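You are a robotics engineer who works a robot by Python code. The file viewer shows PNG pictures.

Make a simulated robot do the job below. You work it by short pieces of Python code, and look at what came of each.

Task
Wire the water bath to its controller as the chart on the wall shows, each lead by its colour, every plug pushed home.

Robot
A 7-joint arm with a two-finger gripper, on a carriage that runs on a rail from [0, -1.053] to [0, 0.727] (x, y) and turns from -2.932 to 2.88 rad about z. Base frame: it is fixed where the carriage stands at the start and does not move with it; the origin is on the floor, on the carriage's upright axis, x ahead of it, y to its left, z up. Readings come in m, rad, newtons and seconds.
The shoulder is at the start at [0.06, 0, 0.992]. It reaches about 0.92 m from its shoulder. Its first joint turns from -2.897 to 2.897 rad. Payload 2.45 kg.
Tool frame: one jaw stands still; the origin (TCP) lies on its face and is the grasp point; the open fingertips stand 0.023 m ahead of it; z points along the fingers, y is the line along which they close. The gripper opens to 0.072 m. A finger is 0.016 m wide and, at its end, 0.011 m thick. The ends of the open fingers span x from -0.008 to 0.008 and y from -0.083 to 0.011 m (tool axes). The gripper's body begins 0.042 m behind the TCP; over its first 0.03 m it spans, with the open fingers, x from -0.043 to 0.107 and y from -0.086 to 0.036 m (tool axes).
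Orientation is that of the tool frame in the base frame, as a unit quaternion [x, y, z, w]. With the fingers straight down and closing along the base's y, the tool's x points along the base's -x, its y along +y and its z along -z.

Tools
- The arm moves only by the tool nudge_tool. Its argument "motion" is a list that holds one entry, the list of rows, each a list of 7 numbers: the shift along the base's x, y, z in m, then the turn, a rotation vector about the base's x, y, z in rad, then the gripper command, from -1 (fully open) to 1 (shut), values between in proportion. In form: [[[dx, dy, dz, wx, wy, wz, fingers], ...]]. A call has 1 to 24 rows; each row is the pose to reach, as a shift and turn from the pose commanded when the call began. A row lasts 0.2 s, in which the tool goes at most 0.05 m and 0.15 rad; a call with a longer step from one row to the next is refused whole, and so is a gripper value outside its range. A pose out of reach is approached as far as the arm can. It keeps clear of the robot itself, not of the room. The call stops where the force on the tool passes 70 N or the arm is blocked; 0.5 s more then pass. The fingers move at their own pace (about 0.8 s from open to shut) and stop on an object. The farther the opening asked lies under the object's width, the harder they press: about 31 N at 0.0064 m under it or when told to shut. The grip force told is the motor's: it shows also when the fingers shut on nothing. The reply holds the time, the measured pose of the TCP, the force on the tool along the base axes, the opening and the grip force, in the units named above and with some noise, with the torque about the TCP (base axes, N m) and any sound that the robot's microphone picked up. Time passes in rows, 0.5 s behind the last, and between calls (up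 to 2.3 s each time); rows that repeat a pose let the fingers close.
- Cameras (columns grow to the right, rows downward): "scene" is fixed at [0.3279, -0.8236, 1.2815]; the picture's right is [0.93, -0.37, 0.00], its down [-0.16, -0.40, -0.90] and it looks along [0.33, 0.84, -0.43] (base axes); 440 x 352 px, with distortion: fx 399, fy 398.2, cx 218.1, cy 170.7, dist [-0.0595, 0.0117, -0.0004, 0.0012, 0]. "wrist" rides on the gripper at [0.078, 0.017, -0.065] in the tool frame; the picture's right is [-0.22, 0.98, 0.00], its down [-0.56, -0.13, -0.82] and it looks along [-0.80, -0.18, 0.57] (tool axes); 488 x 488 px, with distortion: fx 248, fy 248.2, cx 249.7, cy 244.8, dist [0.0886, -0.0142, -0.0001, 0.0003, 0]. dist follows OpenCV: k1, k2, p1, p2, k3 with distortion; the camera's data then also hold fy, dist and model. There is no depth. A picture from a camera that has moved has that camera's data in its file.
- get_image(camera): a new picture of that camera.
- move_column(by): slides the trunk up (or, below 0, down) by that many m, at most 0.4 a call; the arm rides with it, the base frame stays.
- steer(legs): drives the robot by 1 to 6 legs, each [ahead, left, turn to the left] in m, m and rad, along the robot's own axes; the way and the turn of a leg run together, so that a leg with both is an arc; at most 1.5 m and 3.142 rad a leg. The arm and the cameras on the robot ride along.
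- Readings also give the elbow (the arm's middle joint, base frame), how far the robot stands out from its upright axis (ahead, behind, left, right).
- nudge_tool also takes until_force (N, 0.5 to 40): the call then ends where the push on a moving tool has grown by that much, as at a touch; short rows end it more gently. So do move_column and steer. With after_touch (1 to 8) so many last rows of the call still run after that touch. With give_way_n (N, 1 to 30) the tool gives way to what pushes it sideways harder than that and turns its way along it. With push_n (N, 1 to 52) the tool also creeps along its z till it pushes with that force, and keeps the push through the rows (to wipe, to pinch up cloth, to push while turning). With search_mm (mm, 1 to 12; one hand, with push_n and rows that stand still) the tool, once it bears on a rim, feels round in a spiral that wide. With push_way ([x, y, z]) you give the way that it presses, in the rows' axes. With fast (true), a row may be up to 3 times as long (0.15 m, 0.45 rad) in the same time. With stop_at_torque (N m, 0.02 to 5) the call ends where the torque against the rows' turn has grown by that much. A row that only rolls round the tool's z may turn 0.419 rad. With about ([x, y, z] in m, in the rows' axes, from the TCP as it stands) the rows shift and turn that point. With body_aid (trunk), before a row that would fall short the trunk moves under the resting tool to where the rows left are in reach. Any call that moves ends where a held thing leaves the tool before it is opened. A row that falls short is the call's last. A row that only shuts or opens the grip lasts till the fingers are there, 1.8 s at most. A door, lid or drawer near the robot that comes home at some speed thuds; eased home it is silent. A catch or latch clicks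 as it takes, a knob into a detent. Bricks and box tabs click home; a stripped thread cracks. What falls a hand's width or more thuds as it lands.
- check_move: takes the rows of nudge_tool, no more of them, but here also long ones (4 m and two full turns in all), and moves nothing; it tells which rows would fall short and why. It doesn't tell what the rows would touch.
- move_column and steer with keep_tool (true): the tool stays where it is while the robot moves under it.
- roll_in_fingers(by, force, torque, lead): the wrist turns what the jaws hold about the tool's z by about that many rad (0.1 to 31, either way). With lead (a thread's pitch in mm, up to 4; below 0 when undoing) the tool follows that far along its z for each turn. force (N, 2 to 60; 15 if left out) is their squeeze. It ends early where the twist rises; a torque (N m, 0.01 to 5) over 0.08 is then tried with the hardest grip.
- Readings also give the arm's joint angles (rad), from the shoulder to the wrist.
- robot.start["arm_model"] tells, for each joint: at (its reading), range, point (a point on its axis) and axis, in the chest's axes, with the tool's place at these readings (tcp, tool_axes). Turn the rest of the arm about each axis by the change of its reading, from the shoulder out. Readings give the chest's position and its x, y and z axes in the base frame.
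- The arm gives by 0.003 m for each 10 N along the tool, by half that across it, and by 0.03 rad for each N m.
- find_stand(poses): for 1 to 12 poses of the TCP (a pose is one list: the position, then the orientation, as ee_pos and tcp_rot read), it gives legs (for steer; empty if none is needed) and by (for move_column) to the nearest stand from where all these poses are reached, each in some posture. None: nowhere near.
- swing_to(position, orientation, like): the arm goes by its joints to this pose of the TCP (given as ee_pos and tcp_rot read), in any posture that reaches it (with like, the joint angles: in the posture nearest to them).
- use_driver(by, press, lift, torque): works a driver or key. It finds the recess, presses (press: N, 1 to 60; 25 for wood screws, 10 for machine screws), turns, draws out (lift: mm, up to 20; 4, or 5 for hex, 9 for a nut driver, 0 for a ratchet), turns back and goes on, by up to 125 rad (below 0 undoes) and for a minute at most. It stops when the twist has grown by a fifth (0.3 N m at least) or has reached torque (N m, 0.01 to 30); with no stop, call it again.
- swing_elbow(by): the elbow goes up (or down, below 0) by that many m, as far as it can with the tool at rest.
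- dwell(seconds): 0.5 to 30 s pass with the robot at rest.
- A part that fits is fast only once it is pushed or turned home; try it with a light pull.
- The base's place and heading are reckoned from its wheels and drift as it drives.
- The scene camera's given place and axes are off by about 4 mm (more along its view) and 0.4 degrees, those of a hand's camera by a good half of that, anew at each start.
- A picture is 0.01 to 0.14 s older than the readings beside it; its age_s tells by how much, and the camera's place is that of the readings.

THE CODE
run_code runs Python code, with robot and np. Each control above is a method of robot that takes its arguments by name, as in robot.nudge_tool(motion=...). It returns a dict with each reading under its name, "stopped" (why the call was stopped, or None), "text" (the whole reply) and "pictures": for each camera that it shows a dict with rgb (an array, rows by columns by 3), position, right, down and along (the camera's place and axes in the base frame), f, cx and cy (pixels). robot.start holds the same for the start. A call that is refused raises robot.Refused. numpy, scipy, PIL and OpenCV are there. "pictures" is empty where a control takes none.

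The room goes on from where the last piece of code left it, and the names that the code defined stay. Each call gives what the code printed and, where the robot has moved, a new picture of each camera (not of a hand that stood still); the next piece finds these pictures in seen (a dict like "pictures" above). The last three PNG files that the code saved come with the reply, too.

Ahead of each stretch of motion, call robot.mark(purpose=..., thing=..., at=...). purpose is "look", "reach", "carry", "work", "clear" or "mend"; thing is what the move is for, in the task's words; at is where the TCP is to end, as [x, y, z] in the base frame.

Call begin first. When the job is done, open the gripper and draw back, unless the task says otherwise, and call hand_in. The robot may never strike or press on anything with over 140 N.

Request:
begin()

```text
The code runs in /workdir/runs/start0.
t: 0.0
ee_pos: [0.418, 0.0035, 1.0768]
tcp_rot: [0.0, 1.0, 0.0, 0.0]
wrist_force: [-1.1, 0.5, -0.2]
torque: [0.02, 0.0, 0.03]
width: 0.0721
gripper_force: 0.1
joint angles: [0.122, 0.058, 0.141, 2.063, -0.339, 1.199, -0.305]
elbow: [0.1255, -0.0043, 1.3933]
trunk travel left (down, up): [-0.475, 0.115]
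robot x, y, heading: [-0.0032, 0.001, 0.001]
stands out: [0.473, 0.228, 0.937, 1.263]
chest position: [0.0011, 0.0011, 0.9917]
chest axes: [[1.0, 0.0, 0.0], [0.0, 1.0, 0.0], [0.0, 0.0, 1.0]]
at 0 s; pictures: scene, wrist
```

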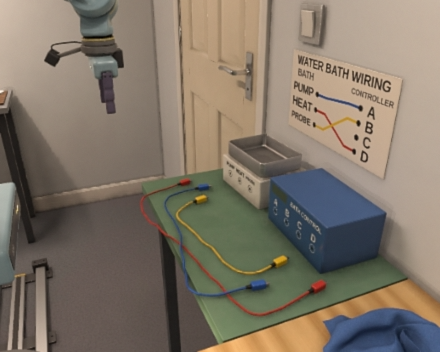

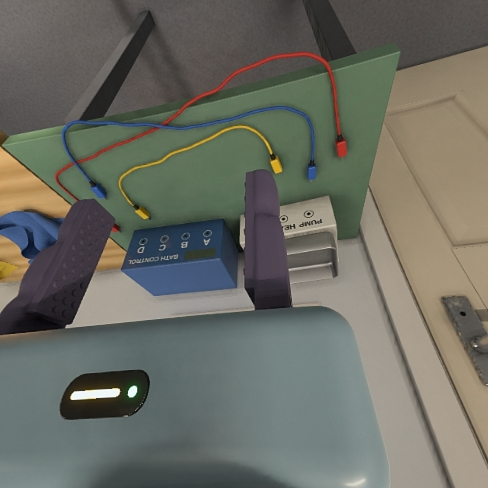

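```python
import cv2, json
from PIL import Image
print(robot.start.keys())
for k,v in robot.start.items():
    if k not in ('pictures',): print(k, v)
for c,p in robot.start['pictures'].items():
    print(c,{k:v for k,v in p.items() if k!='rgb'})
    im=Image.fromarray(p['rgb']); im.resize((im.width*3,im.height*3),Image.LANCZOS).save(f'{c}0.png')
```

```text
dict_keys(['stopped', 'text', 't', 'ee_pos', 'tcp_rot', 'wrist_force', 'torque', 'width', 'gripper_force', 'joint angles', 'elbow', 'trunk travel left (down, up)', 'robot x, y, heading', 'stands out', 'chest position', 'chest axes', 'pictures', 'arm_model'])
stopped None
text t: 0.0
ee_pos: [0.418, 0.0035, 1.0768]
tcp_rot: [0.0, 1.0, 0.0, 0.0]
wrist_force: [-1.1, 0.5, -0.2]
torque: [0.02, 0.0, 0.03]
width: 0.0721
gripper_force: 0.1
joint angles: [0.122, 0.058, 0.141, 2.063, -0.339, 1.199, -0.305]
elbow: [0.1255, -0.0043, 1.3933]
trunk travel left (down, up): [-0.475, 0.115]
robot x, y, heading: [-0.0032, 0.001, 0.001]
stands out: [0.473, 0.228, 0.937, 1.263]
chest position: [0.0011, 0.0011, 0.9917]
chest axes: [[1.0, 0.0, 0.0], [0.0, 1.0, 0.0], [0.0, 0.0, 1.0]]
t 0.0
ee_pos [0.418, 0.0035, 1.0768]
tcp_rot [0.0, 1.0, 0.0, 0.0]
wrist_force [-1.1, 0.5, -0.2]
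torque [0.02, 0.0, 0.03]
width 0.0721
gripper_force 0.1
joint angles [0.122, 0.058, 0.141, 2.063, -0.339, 1.199, -0.305]
elbow [0.1255, -0.0043, 1.3933]
trunk travel left (down, up) [-0.475, 0.115]
robot x, y, heading [-0.0032, 0.001, 0.001]
stands out [0.473, 0.228, 0.937, 1.263]
chest position [0.0011, 0.0011, 0.9917]
chest axes [[1.0, 0.0, 0.0], [0.0, 1.0, 0.0], [0.0, 0.0, 1.0]]
arm_model {'at': [0.12235, 0.05847, 0.14085, 2.06263, -0.33859, 1.19904, -0.30631], 'range': [[-2.86234, 2.86234], [-1.46608, 2.05949], [-2.56563, 2.56563], [0.03491, 2.56563], [-2.86234, 2.86234], [-2.86234, 2.86234], [-3.00197, 3.00197]], 'point': [[0.06, 0.0, -0.1684], [0.06, 0.0, 0.0], [0.0671, -0.0009, 0.1216], [0.1217, -0.0022, 0.403], [0.2301, 0.0, 0.3814], [0.418, 0.0044, 0.2663], [0.418, 0.0044, 0.1963]], 'axis': [[0.0, 0.0, -1.0], [0.122, 0.9925, 0.0], [0.0579, -0.0071, 0.9983], [-0.0182, 0.9998, 0.0082], [0.8524, 0.0198, -0.5224], [0.2612, 0.8258, -0.4999], [0.0, 0.0003, -1.0]], 'slides': [False, False, False, False, False, False, False], 'tcp': [0.418, 0.0044, 0.0847], 'tool_axes': [[-1.0, 0.0001, 0.0], [0.0001, 1.0, 0.0003], [0.0, 0.0003, -1.0]]}
scene {'position': array([ 0.3279, -0.8236,  1.2815]), 'right': array([ 0.929, -0.37 ,  0.   ]), 'down': array([-0.1587, -0.3984, -0.9034]), 'along': array([ 0.3343,  0.8392, -0.4289]), 'f': 399.0, 'cx': 218.1, 'cy': 170.7, 'fy': 398.2, 'dist': array([-0.0595,  0.0117, -0.0004,  0.0012,  0.    ]), 'model': 'radial', 'age_s': 0.074}
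wrist {'position': array([0.3393, 0.0205, 1.1412]), 'right': array([0.2168, 0.9762, 0.001 ]), 'down': array([ 0.5596, -0.1252,  0.8192]), 'along': array([ 0.7999, -0.177 , -0.5736]), 'f': 248.0, 'cx': 249.7, 'cy': 244.8, 'fy': 248.2, 'dist': array([ 0.0886, -0.0142, -0.0001,  0.0003,  0.    ]), 'model': 'radial', 'age_s': 0.026}
at 0 s; pictures: scene0.png, wrist0.png
```

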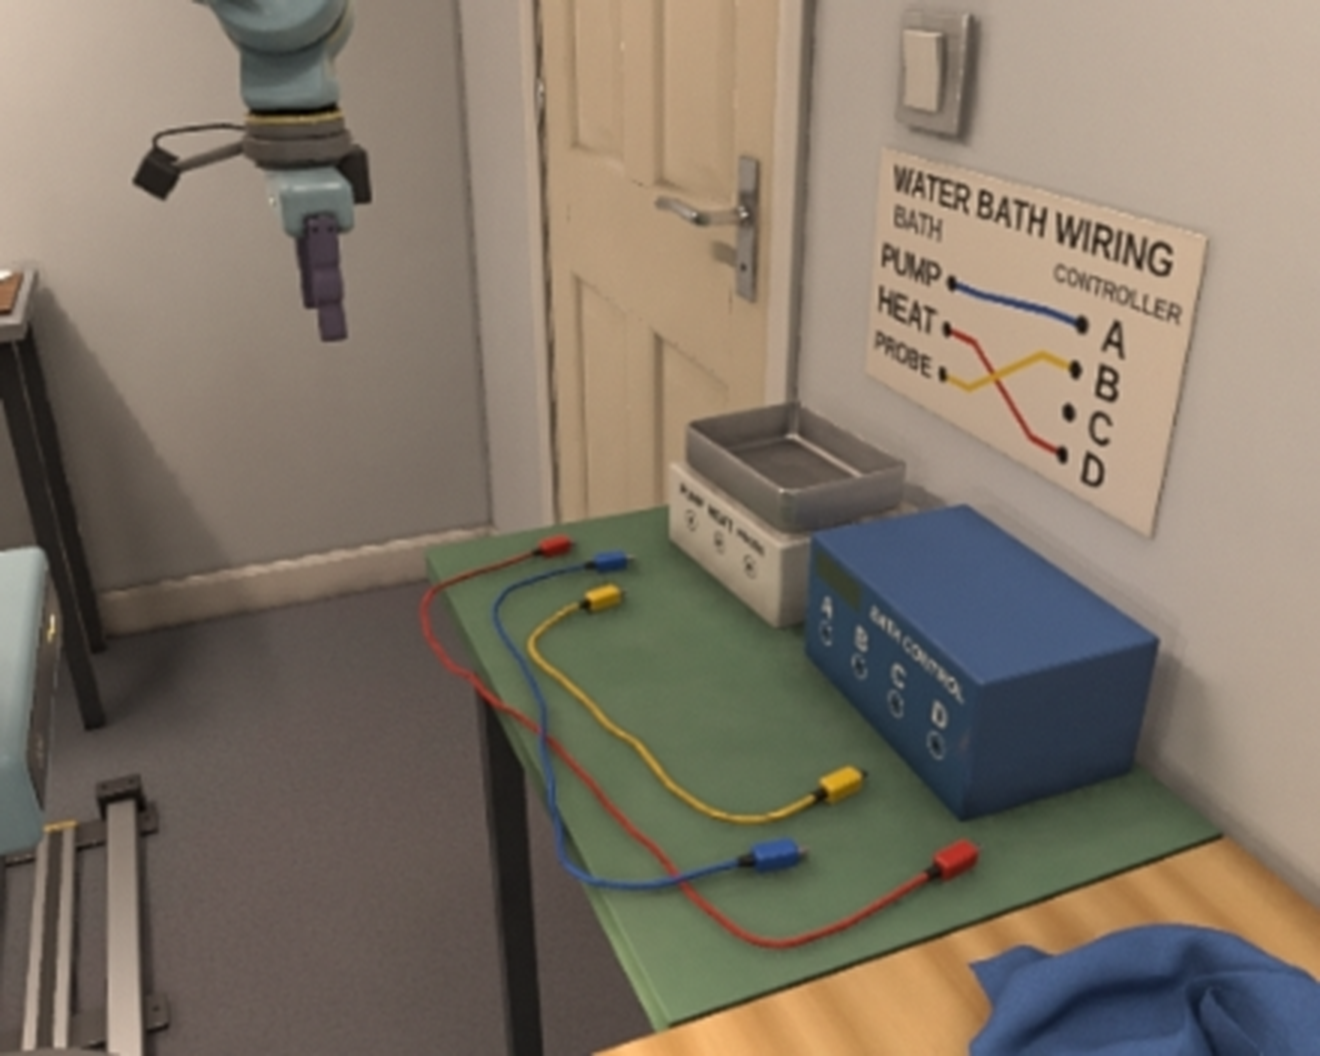

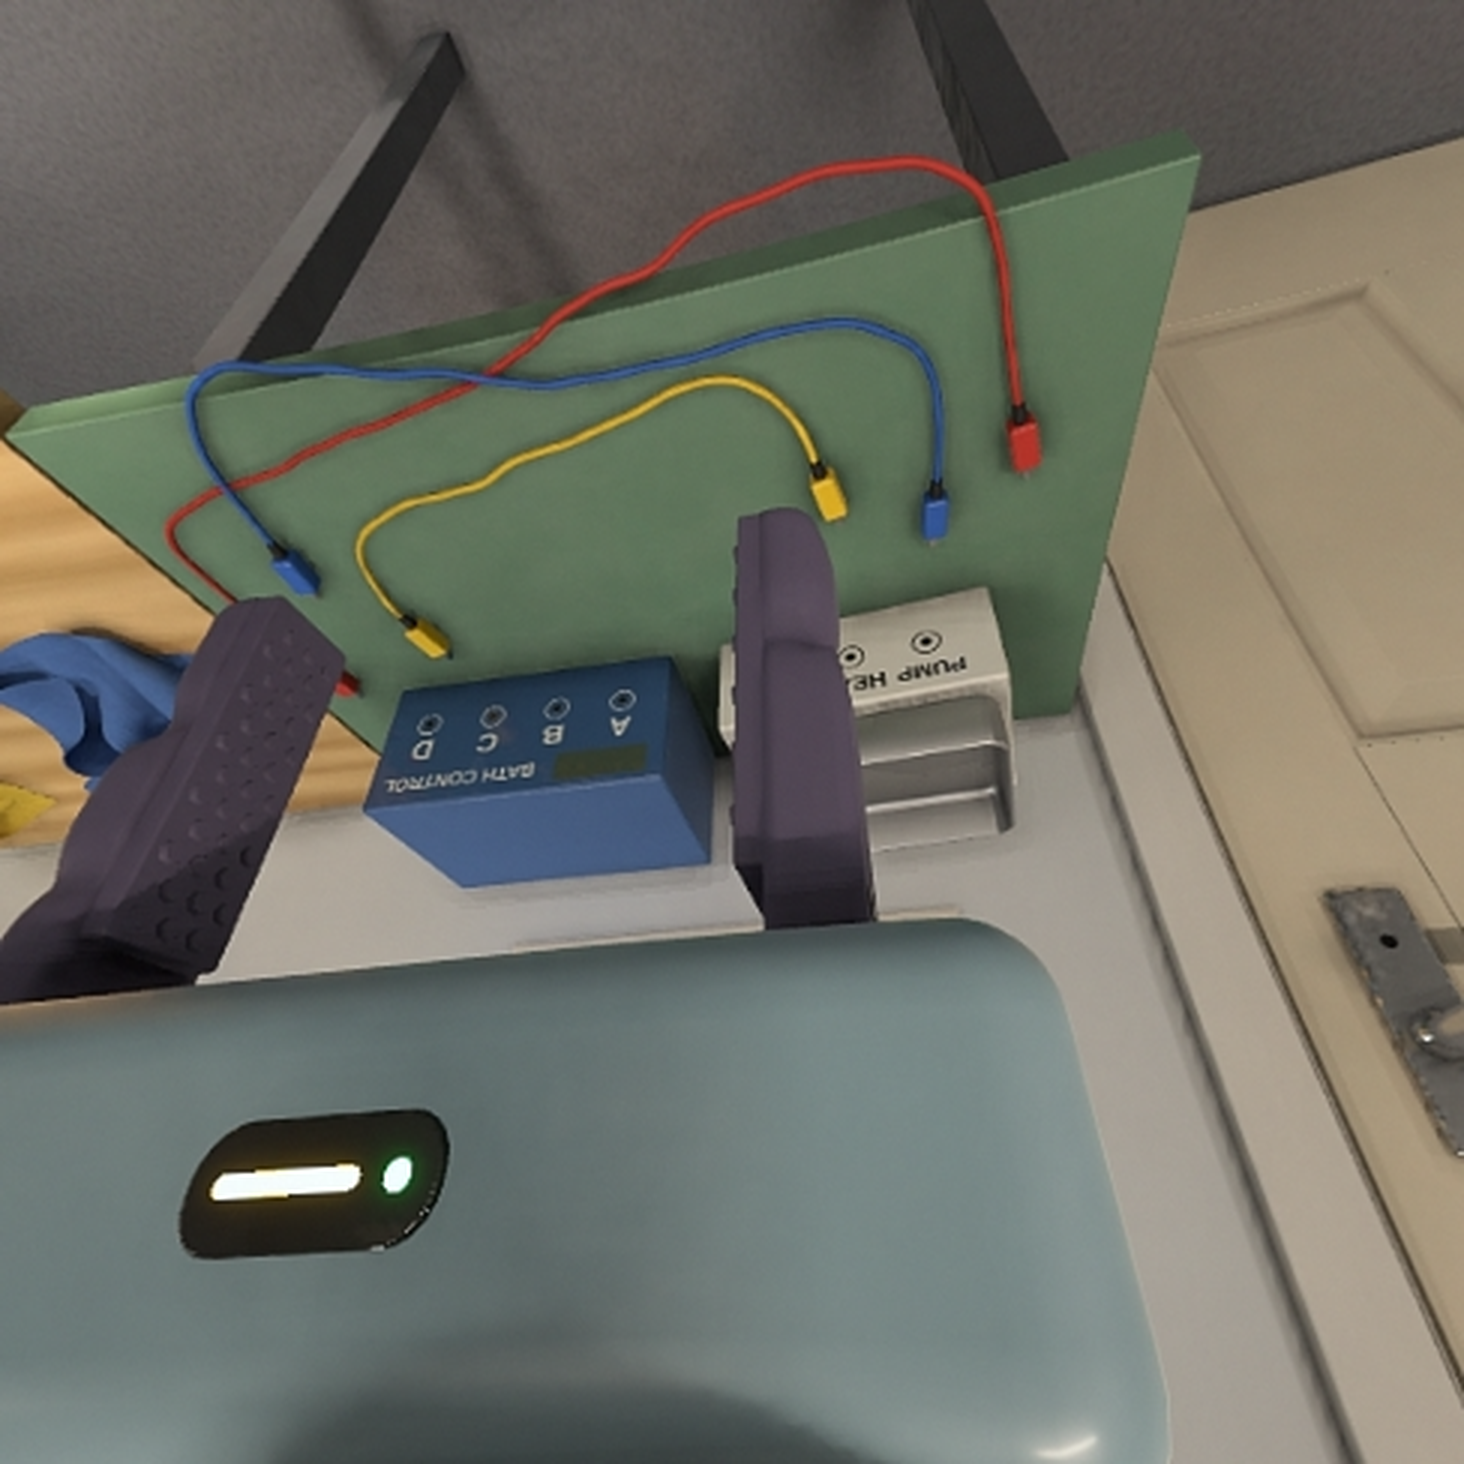

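```python
from scipy.spatial.transform import Rotation as Rot
from scipy.optimize import least_squares
np.set_printoptions(precision=4,suppress=True,linewidth=150)
def grab(cam,n=6):
    ps=[robot.get_image(camera=cam) for _ in range(n)]
    r=ps[-1]
    pp=[p['pictures'][cam] for p in ps]
    d=dict(pp[-1]); d['rgb']=np.mean([p['rgb'].astype(float) for p in pp],0)
    for k in ('position','right','down','along'): d[k]=np.mean([p[k] for p in pp],0)
    d['ee']=np.mean([p['ee_pos'] for p in ps],0) if 'ee_pos' in r else None
    d['q']=r.get('tcp_rot')
    return d
def Kd(p): return np.array([[p['f'],0,p['cx']],[0,p['fy'],p['cy']],[0,0,1.]]),np.array(p['dist'],float)
def Rm(p): return np.array([p['right'],p['down'],p['along']])
def ray(p,uv):
    K,D=Kd(p)
    n=cv2.undistortPointsIter(np.array(uv,float).reshape(1,1,2),K,D,None,None,(3,50,1e-9)).ravel()
    d=Rm(p).T@np.array([n[0],n[1],1]); return np.array(p['position']),d/np.linalg.norm(d)
def proj(p,X):
    K,D=Kd(p); X=np.atleast_2d(np.array(X,float))
    c=(X-p['position'])@Rm(p).T
    return cv2.projectPoints(c.reshape(-1,1,3),np.zeros(3),np.zeros(3),K,D)[0].reshape(-1,2)
def tri(obs):
    A=np.zeros((3,3));b=np.zeros(3);rs=[ray(p,uv) for p,uv in obs]
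    for o,d in rs:
        M=np.eye(3)-np.outer(d,d);A+=M;b+=M@o
    X=np.linalg.solve(A,b)
    return X,[round(float(np.linalg.norm(np.cross(X-o,d)))*1000,2) for o,d in rs]
def onz(p,uv,z):
    o,d=ray(p,uv); return o+d*(z-o[2])/d[2]
def crop(p,box,s,name,pts=None,grid=True,gain=1.0):
    from PIL import ImageDraw
    x0,y0,x1,y1=[int(v) for v in box]
    a=np.clip(p['rgb']*gain,0,255).astype(np.float32)
    M=np.array([[1/s,0,x0-0.5+0.5/s],[0,1/s,y0-0.5+0.5/s]])
    a=cv2.warpAffine(a,M,(int((x1-x0)*s),int((y1-y0)*s)),flags=cv2.INTER_CUBIC|cv2.WARP_INVERSE_MAP)
    im=Image.fromarray(np.clip(a,0,255).astype(np.uint8)); dr=ImageDraw.Draw(im)
    if grid:
        st=10 if (x1-x0)<200 else 20
        for x in range((x0//st+1)*st,x1,st):
            X=(x-x0+.5)*s; dr.line([X,0,X,8],fill=(255,255,0)); dr.text((X+2,8),str(x),fill=(255,255,0))
        for y in range((y0//st+1)*st,y1,st):
            Y=(y-y0+.5)*s; dr.line([0,Y,8,Y],fill=(255,255,0)); dr.text((10,Y-5),str(y),fill=(255,255,0))
    if pts is not None:
        for u,v in pts:
            X=(u-x0+.5)*s;Y=(v-y0+.5)*s
            dr.line([X-5,Y,X+5,Y],fill=(255,0,255));dr.line([X,Y-5,X,Y+5],fill=(255,0,255))
    im.save(name)
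r=robot.get_image(camera='scene'); print(r.keys(), r['text'])
S0=grab('scene',8); W0=grab('wrist',8)
crop(S0,(170,150,350,310),7,'a.png')
crop(W0,(80,120,360,290),5,'b.png')
crop(S0,(280,40,410,190),7,'c.png')
```

```text
dict_keys(['stopped', 'text', 'taken', 'pictures']) taken
at 0 s; pictures: a.png, b.png, c.png
```

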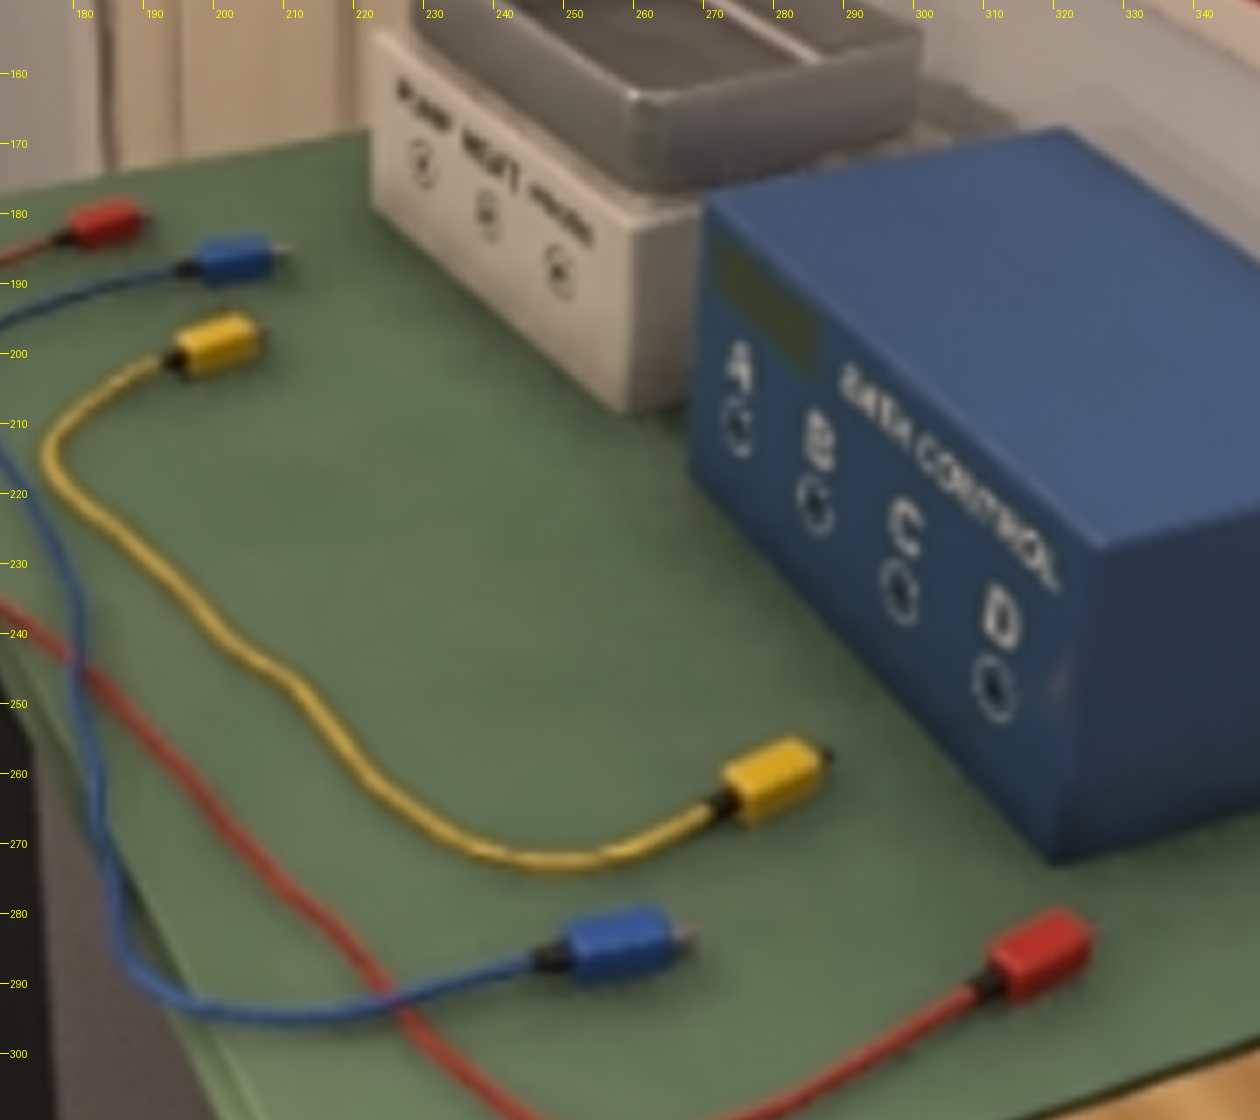

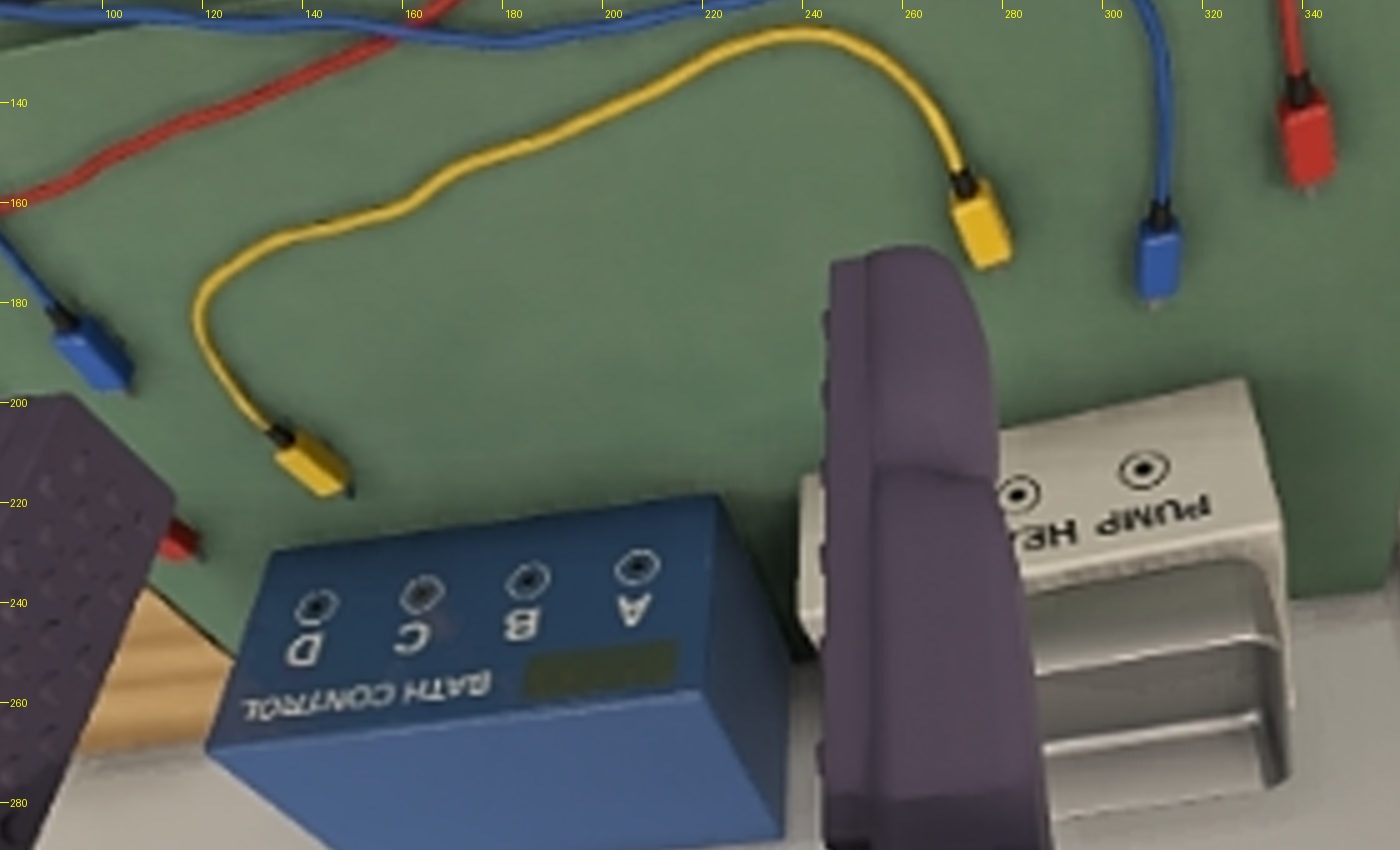

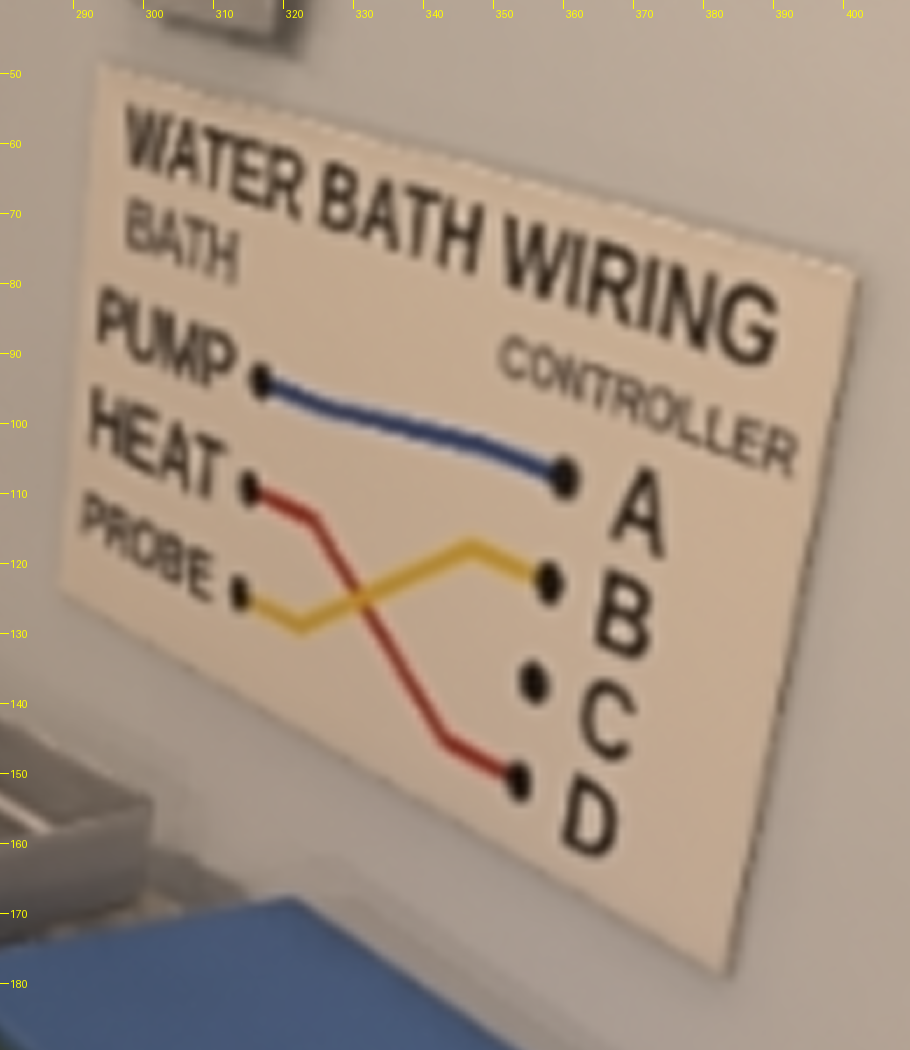

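```python
def sa(X,Y): return (170+X/7-.5,150+Y/7-.5)
def wb(X,Y): return (80+X/5-.5,120+Y/5-.5)
def f3(X,Y): return (X/3-.5,Y/3-.5)
pairs={'A':(sa(738,428),wb(637,567)),'B':(sa(815,505),wb(528,581)),'C':(sa(900,593),wb(422,594)),'D':(sa(994,689),wb(316,607)),
'PUMP':(sa(422,164),wb(1143,469)),'HEAT':(sa(488,215),wb(1017,494)),
'ctl_tl':(sa(706,199),wb(699,690)),'ctl_tr':(sa(1100,545),wb(207,752)),'ctl_bl':(sa(690,480),wb(719,495)),'ctl_br':(sa(1055,866),wb(272,551)),
'ctl_backL':(sa(1060,127),wb(784,836)),
'bath_bl':(sa(372,205),wb(1245,378)),'bath_tl':(sa(372,35),wb(1281,520)),'bath_br':(sa(625,415),wb(802,475)),
'redL':(sa(105,224),wb(1306,140)),'bluL':(sa(236,260),wb(1159,260)),'yelL':(sa(218,345),wb(981,226)),
'redLb':(sa(65,238),wb(1297,88)),'bluLb':(sa(187,269),wb(1161,215)),'yelLb':(sa(175,361),wb(964,185)),
'yelR':(sa(773,780),wb(312,464)),'bluR':(sa(618,946),wb(93,355)),'yelRb':(sa(720,804),wb(281,436)),'bluRb':(sa(548,961),wb(62,319)),
'yelRt':(sa(830,756),wb(351,494)),'bluLt':(sa(290,251),wb(1155,307)),'redLt':(sa(150,216),wb(1311,194)),
'tab_fl':(f3(428,550),f3(1199,154)),'tab_fr':(f3(668,1025),f3(8,435))}
P0={}
for k,(a,b) in pairs.items():
    X,e=tri([(S0,a),(W0,b)]);P0[k]=X;print(k,X,e)
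```

```text
A [ 0.729  -0.1587  0.8178] [0.93, 0.93]
B [ 0.7284 -0.2077  0.8179] [1.07, 1.07]
C [ 0.7281 -0.2568  0.817 ] [0.94, 0.94]
D [ 0.7274 -0.3064  0.8167] [0.99, 0.99]
PUMP [0.7099 0.0525 0.8207] [0.74, 0.74]
HEAT [0.7152 0.0044 0.82  ] [1.27, 1.27]
ctl_tl [ 0.7302 -0.1266  0.8839] [1.64, 1.64]
ctl_tr [ 0.7302 -0.3386  0.8834] [0.74, 0.74]
ctl_bl [ 0.7322 -0.126   0.7794] [0.16, 0.16]
ctl_br [ 0.7294 -0.3394  0.7789] [1.55, 1.55]
ctl_backL [ 0.8634 -0.1277  0.8855] [2.82, 2.82]
bath_bl [0.7074 0.0954 0.7842] [0.32, 0.32]
bath_tl [0.7065 0.0953 0.8572] [1.18, 1.18]
bath_br [ 0.7267 -0.0863  0.7825] [1.54, 1.54]
redL [0.6009 0.1077 0.7906] [0.46, 0.46]
bluL [0.6387 0.0634 0.7887] [0.03, 0.03]
yelL [0.6111 0.0054 0.788 ] [0.27, 0.27]
redLb [0.5835 0.1039 0.7894] [0.26, 0.26]
bluLb [0.6197 0.0642 0.7886] [0.55, 0.55]
yelLb [0.5941 0.0019 0.7872] [0.82, 0.82]
yelR [ 0.6736 -0.2832  0.7847] [0.76, 0.76]
bluR [ 0.6032 -0.3273  0.7843] [0.01, 0.01]
yelRb [ 0.6557 -0.2859  0.7842] [0.13, 0.13]
bluRb [ 0.5849 -0.3252  0.7844] [0.98, 0.98]
yelRt [ 0.6948 -0.2787  0.7837] [0.71, 0.71]
bluLt [0.6597 0.0618 0.7889] [0.41, 0.41]
redLt [0.621  0.1109 0.7896] [1.43, 1.43]
tab_fl [0.4961 0.164  0.7796] [0.92, 0.92]
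tab_fr [ 0.4998 -0.4119  0.7728] [1.29, 1.29]
at 0 s; pictures: none, as the robot has not moved
```

```python
st=robot.start
def TR(r): return np.array(r['ee_pos']),Rot.from_quat(r['tcp_rot']).as_matrix()
p0,R0=TR(st)
pts=[]
for x in (-0.043,0,0.107):
    for z in (-0.042,-0.072):
        for y in (0,): pts.append(p0+R0@np.array([x,y,z]))
pts+= [p0,p0+R0@np.array([0,0,.023]),p0+R0@np.array([0.078,0.017,-0.065]),p0+R0@np.array([0,-0.083,.023]),p0+R0@np.array([0,0,-.11]),p0+R0@np.array([0,0,-.18])]
crop(S0,(30,0,140,120),9,'a.png',proj(S0,pts),gain=1.3)
def ori(yaw,tilt):
    return (Rot.from_rotvec([0,0,yaw])*Rot.from_rotvec([0,-tilt,0])*Rot.from_quat([0,1,0,0]))
print(ori(0,np.radians(30)).as_matrix())
poses=[]
for (x,y,z,yw) in [(0.60,0.013,0.80,.2),(0.70,-0.036,0.833,.1),(0.63,0.07,0.80,0),(0.69,0.06,0.833,.1),(0.59,0.115,0.80,.2),(0.665,-0.275,0.8,.2),(0.595,-0.32,0.8,-.1),(0.66,-0.38,0.8,.3),(0.71,-0.3,0.833,0),(0.71,-0.15,0.833,0)]:
    poses.append([x,y,z]+list(ori(yw,np.radians(30)).as_quat()))
print(robot.find_stand(poses=poses)['text'])
for ps in poses:
    rv=(Rot.from_quat(ps[3:])*Rot.from_matrix(R0).inv()).as_rotvec()
    print(robot.check_move(motion=[[list(np.array(ps[:3])-p0)+list(rv)+[0]]])['text'])
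```

```text
[[-0.866  0.     0.5  ]
 [ 0.     1.     0.   ]
 [-0.5    0.    -0.866]]
legs: [[0.0, -0.15, 0.0]]
by: 0.0
every row is in reach
every row is in reach
every row is in reach
every row is in reach
every row is in reach
every row is in reach
every row is in reach
every row is in reach
every row is in reach
every row is in reach
at 0 s; pictures: scene, wrist, a.png
```

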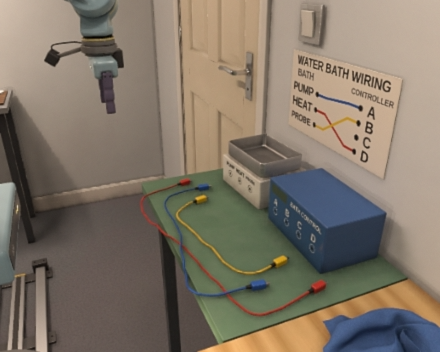

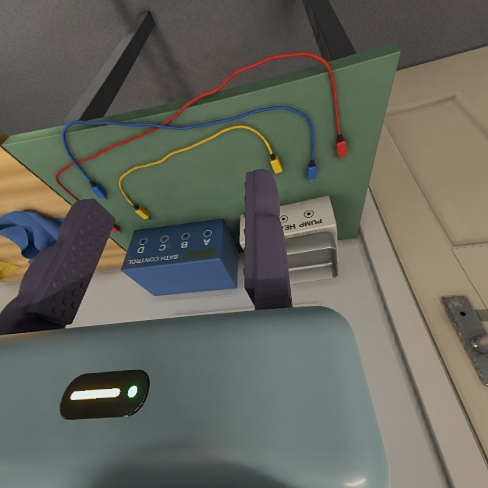

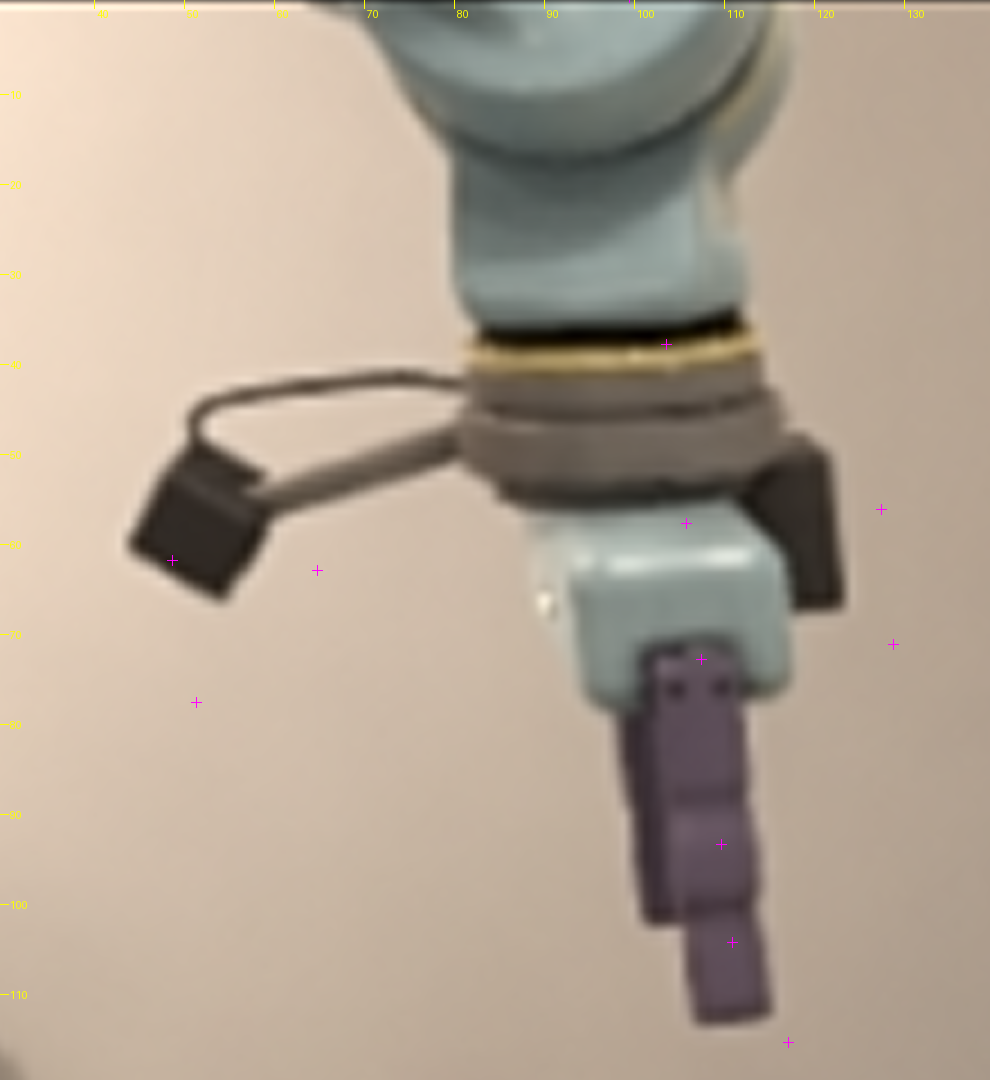

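```python
from scipy.spatial.transform import Slerp
from scipy.interpolate import PchipInterpolator
last=robot.start
LOG=[]
def G(w): return float(np.clip(1-2*w/0.072,-1,1))
cur_g=-1.0
TILT=np.radians(30)
def rows_for(wps,v=0.03,w=0.1,nmin=2,gfrac=(0,1)):
    # wps: list of (pos,Rot,grip); smooth path from the measured pose through them
    p0,R0=TR(last); R0=Rot.from_matrix(R0)
    P=[np.zeros(7)];P[0][6]=cur_g
    for p,R,g in wps: P.append(np.r_[np.array(p)-p0,(R*R0.inv()).as_rotvec(),g])
    P=np.array(P);d=np.diff(P,axis=0)
    L=np.maximum(np.maximum(np.linalg.norm(d[:,:3],axis=1)/v,np.linalg.norm(d[:,3:6],axis=1)/w),1e-3)
    s=np.r_[0,np.cumsum(L)];f=PchipInterpolator(s,P,axis=0)
    n=int(min(24,max(nmin,np.ceil(s[-1]*1.15)+1)))
    u=np.arange(1,n+1)/n; e=0.5*u+0.5*(3*u**2-2*u**3)
    rows=f(e*s[-1]); rows[:,6]=np.clip(rows[:,6],-1,1)
    return rows
def show(r):
    print(r['text'])
def send(rows,quiet=False,**kw):
    global last,cur_g
    rows=np.array(rows,float)
    r=robot.nudge_tool(motion=[rows.tolist()],**kw); last=r; cur_g=float(rows[-1,6]); LOG.append(r)
    if quiet: print('t',r['t'],'pos',r['ee_pos'],'F',r['wrist_force'],'T',r['torque'],'w',r['width'],r['gripper_force'],'stopped',r['stopped'])
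    else: show(r)
    return r
def go(wps,v=0.03,w=0.1,nmin=2,**kw): return send(rows_for(wps,v,w,nmin),**kw)
VIEWS={'W0':W0}
W0['p'],W0['R']=TR(robot.start)
def look(name,n=5):
    d=grab('wrist',n); d['p'],d['R']=TR(last); VIEWS[name]=d; return d
tgt=np.array([0.588,0.012,0.855])
robot.mark(purpose='reach',thing='yellow lead, bath-side plug',at=tgt.tolist())
go([(tgt,ori(0.2,TILT),G(0.036))],v=0.035)
W1=look('W1'); S1=grab('scene',4)
crop(W1,(0,0,488,400),3,'a.png',proj(W1,list(P0.values())))
```

```text
t: 3.0
ee_pos: [0.5903, 0.0135, 0.8549]
tcp_rot: [-0.098, 0.961, 0.028, 0.257]
wrist_force: [-0.5, -1.1, -0.8]
torque: [0.01, 0.04, 0.03]
width: 0.0365
gripper_force: 0.0
joint angles: [0.157, 0.653, 0.187, 2.08, -0.066, -0.108, -0.117]
elbow: [0.3356, -0.0356, 1.2907]
joints allow a turn about the tool's z of: [4.538, -6.283]
trunk travel left (down, up): [-0.475, 0.115]
robot x, y, heading: [-0.0032, 0.001, 0.001]
stands out: [0.616, 0.228, 0.937, 1.263]
chest position: [0.001, 0.001, 0.9917]
chest axes: [[1.0, 0.0, 0.0001], [0.0, 1.0, 0.0001], [-0.0001, -0.0001, 1.0]]
at 3 s; pictures: scene, wrist, a.png
```

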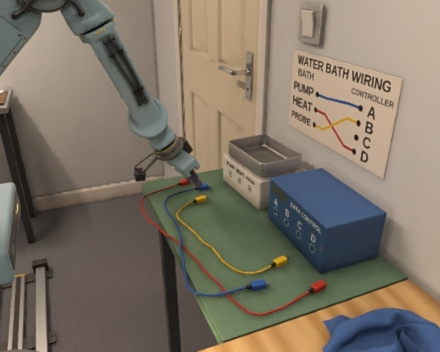

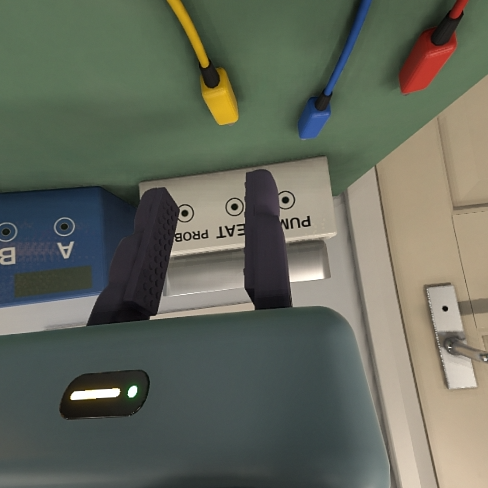

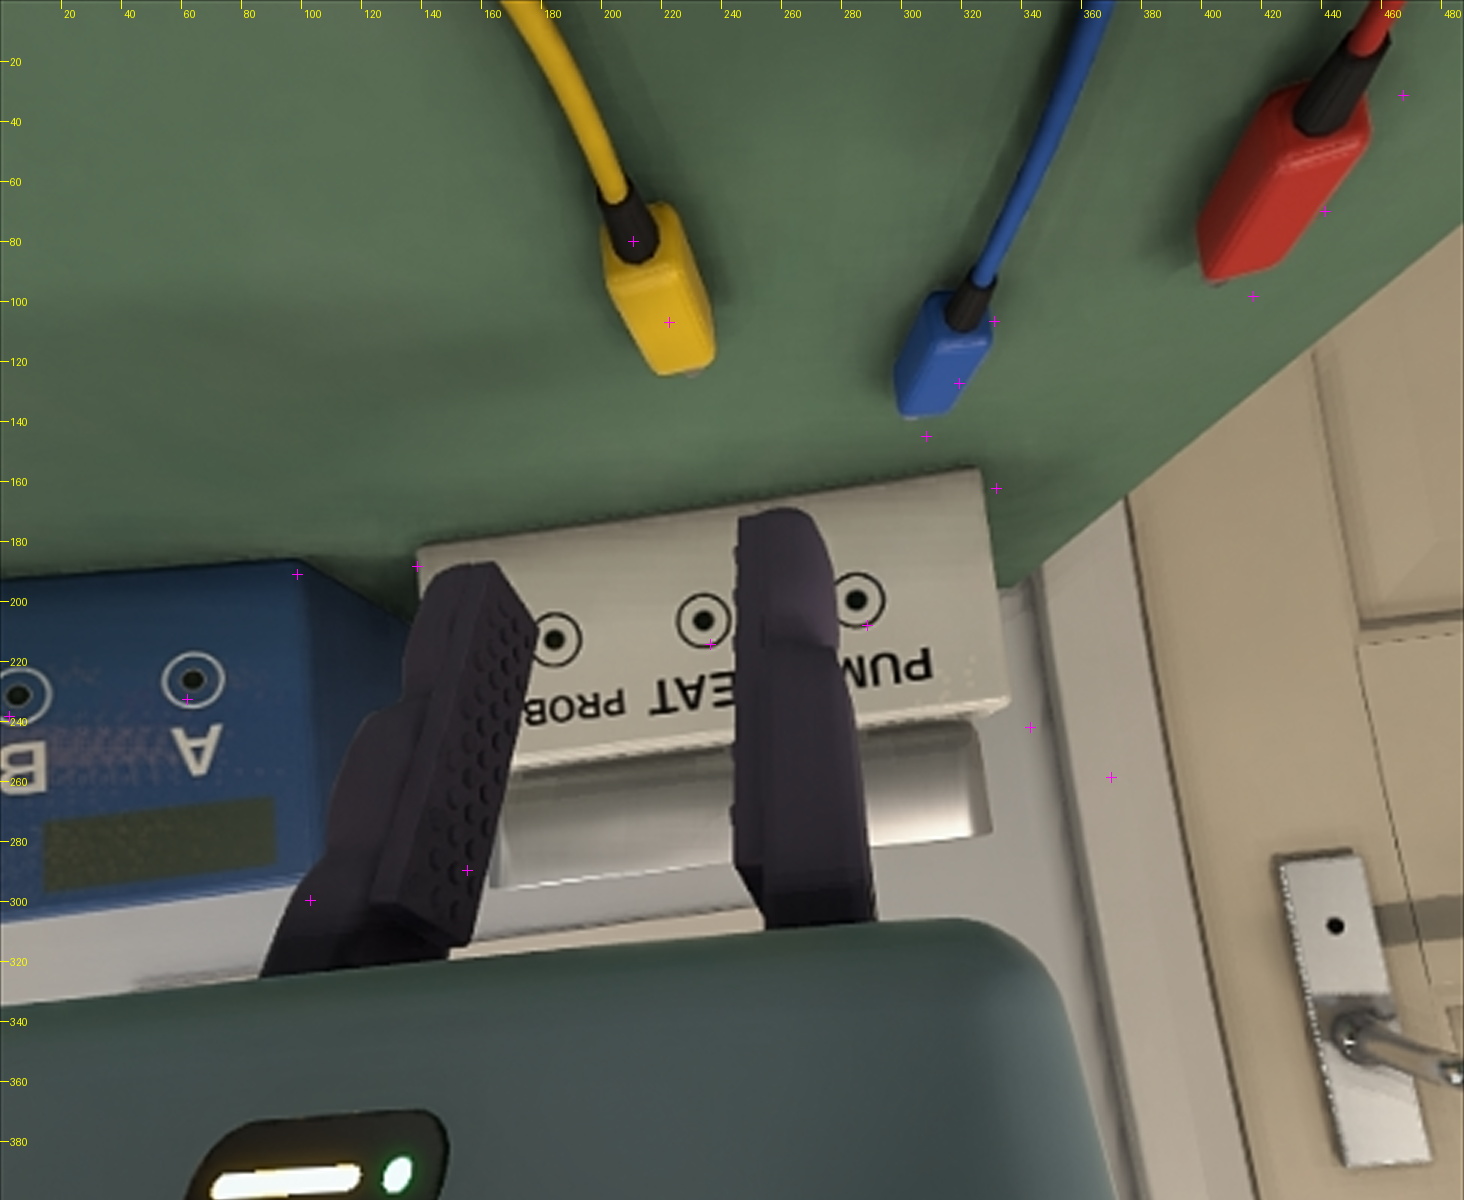

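```python
def toolpt(v,X): return v['p']+np.atleast_2d(X)@v['R'].T
tp=[[.008,0,.023],[-.008,0,.023],[.008,.011,.023],[.008,-.0365,.023],[-.008,-.0365,.023],[.008,-.0475,.023],[0,0,0]]
crop(W1,(120,150,300,260),8,'a.png',proj(W1,toolpt(W1,tp)),gain=1.8)
crop(W1,(180,40,360,150),8,'b.png',gain=1.2)
tp0=[[.008,0,.023],[-.008,0,.023],[.008,.011,.023],[.008,-.072,.023],[-.008,-.072,.023],[.008,-.083,.023],[0,0,0]]
crop(W0,(50,150,300,260),6,'c.png',proj(W0,toolpt(W0,tp0)),gain=1.5)
for v in (W0,W1):
    print(v['R'].T@(v['position']-v['p']), Rm(v)@v['R'])
```

```text
[ 0.0787  0.017  -0.0644] [[-0.2168  0.9762 -0.001 ]
 [-0.5596 -0.1252 -0.8192]
 [-0.7999 -0.177   0.5736]]
[ 0.0787  0.0158 -0.0653] [[-0.2188  0.9757  0.0012]
 [-0.5603 -0.1246 -0.8188]
 [-0.7989 -0.1799  0.574 ]]
at 3 s; pictures: a.png, b.png, c.png
```

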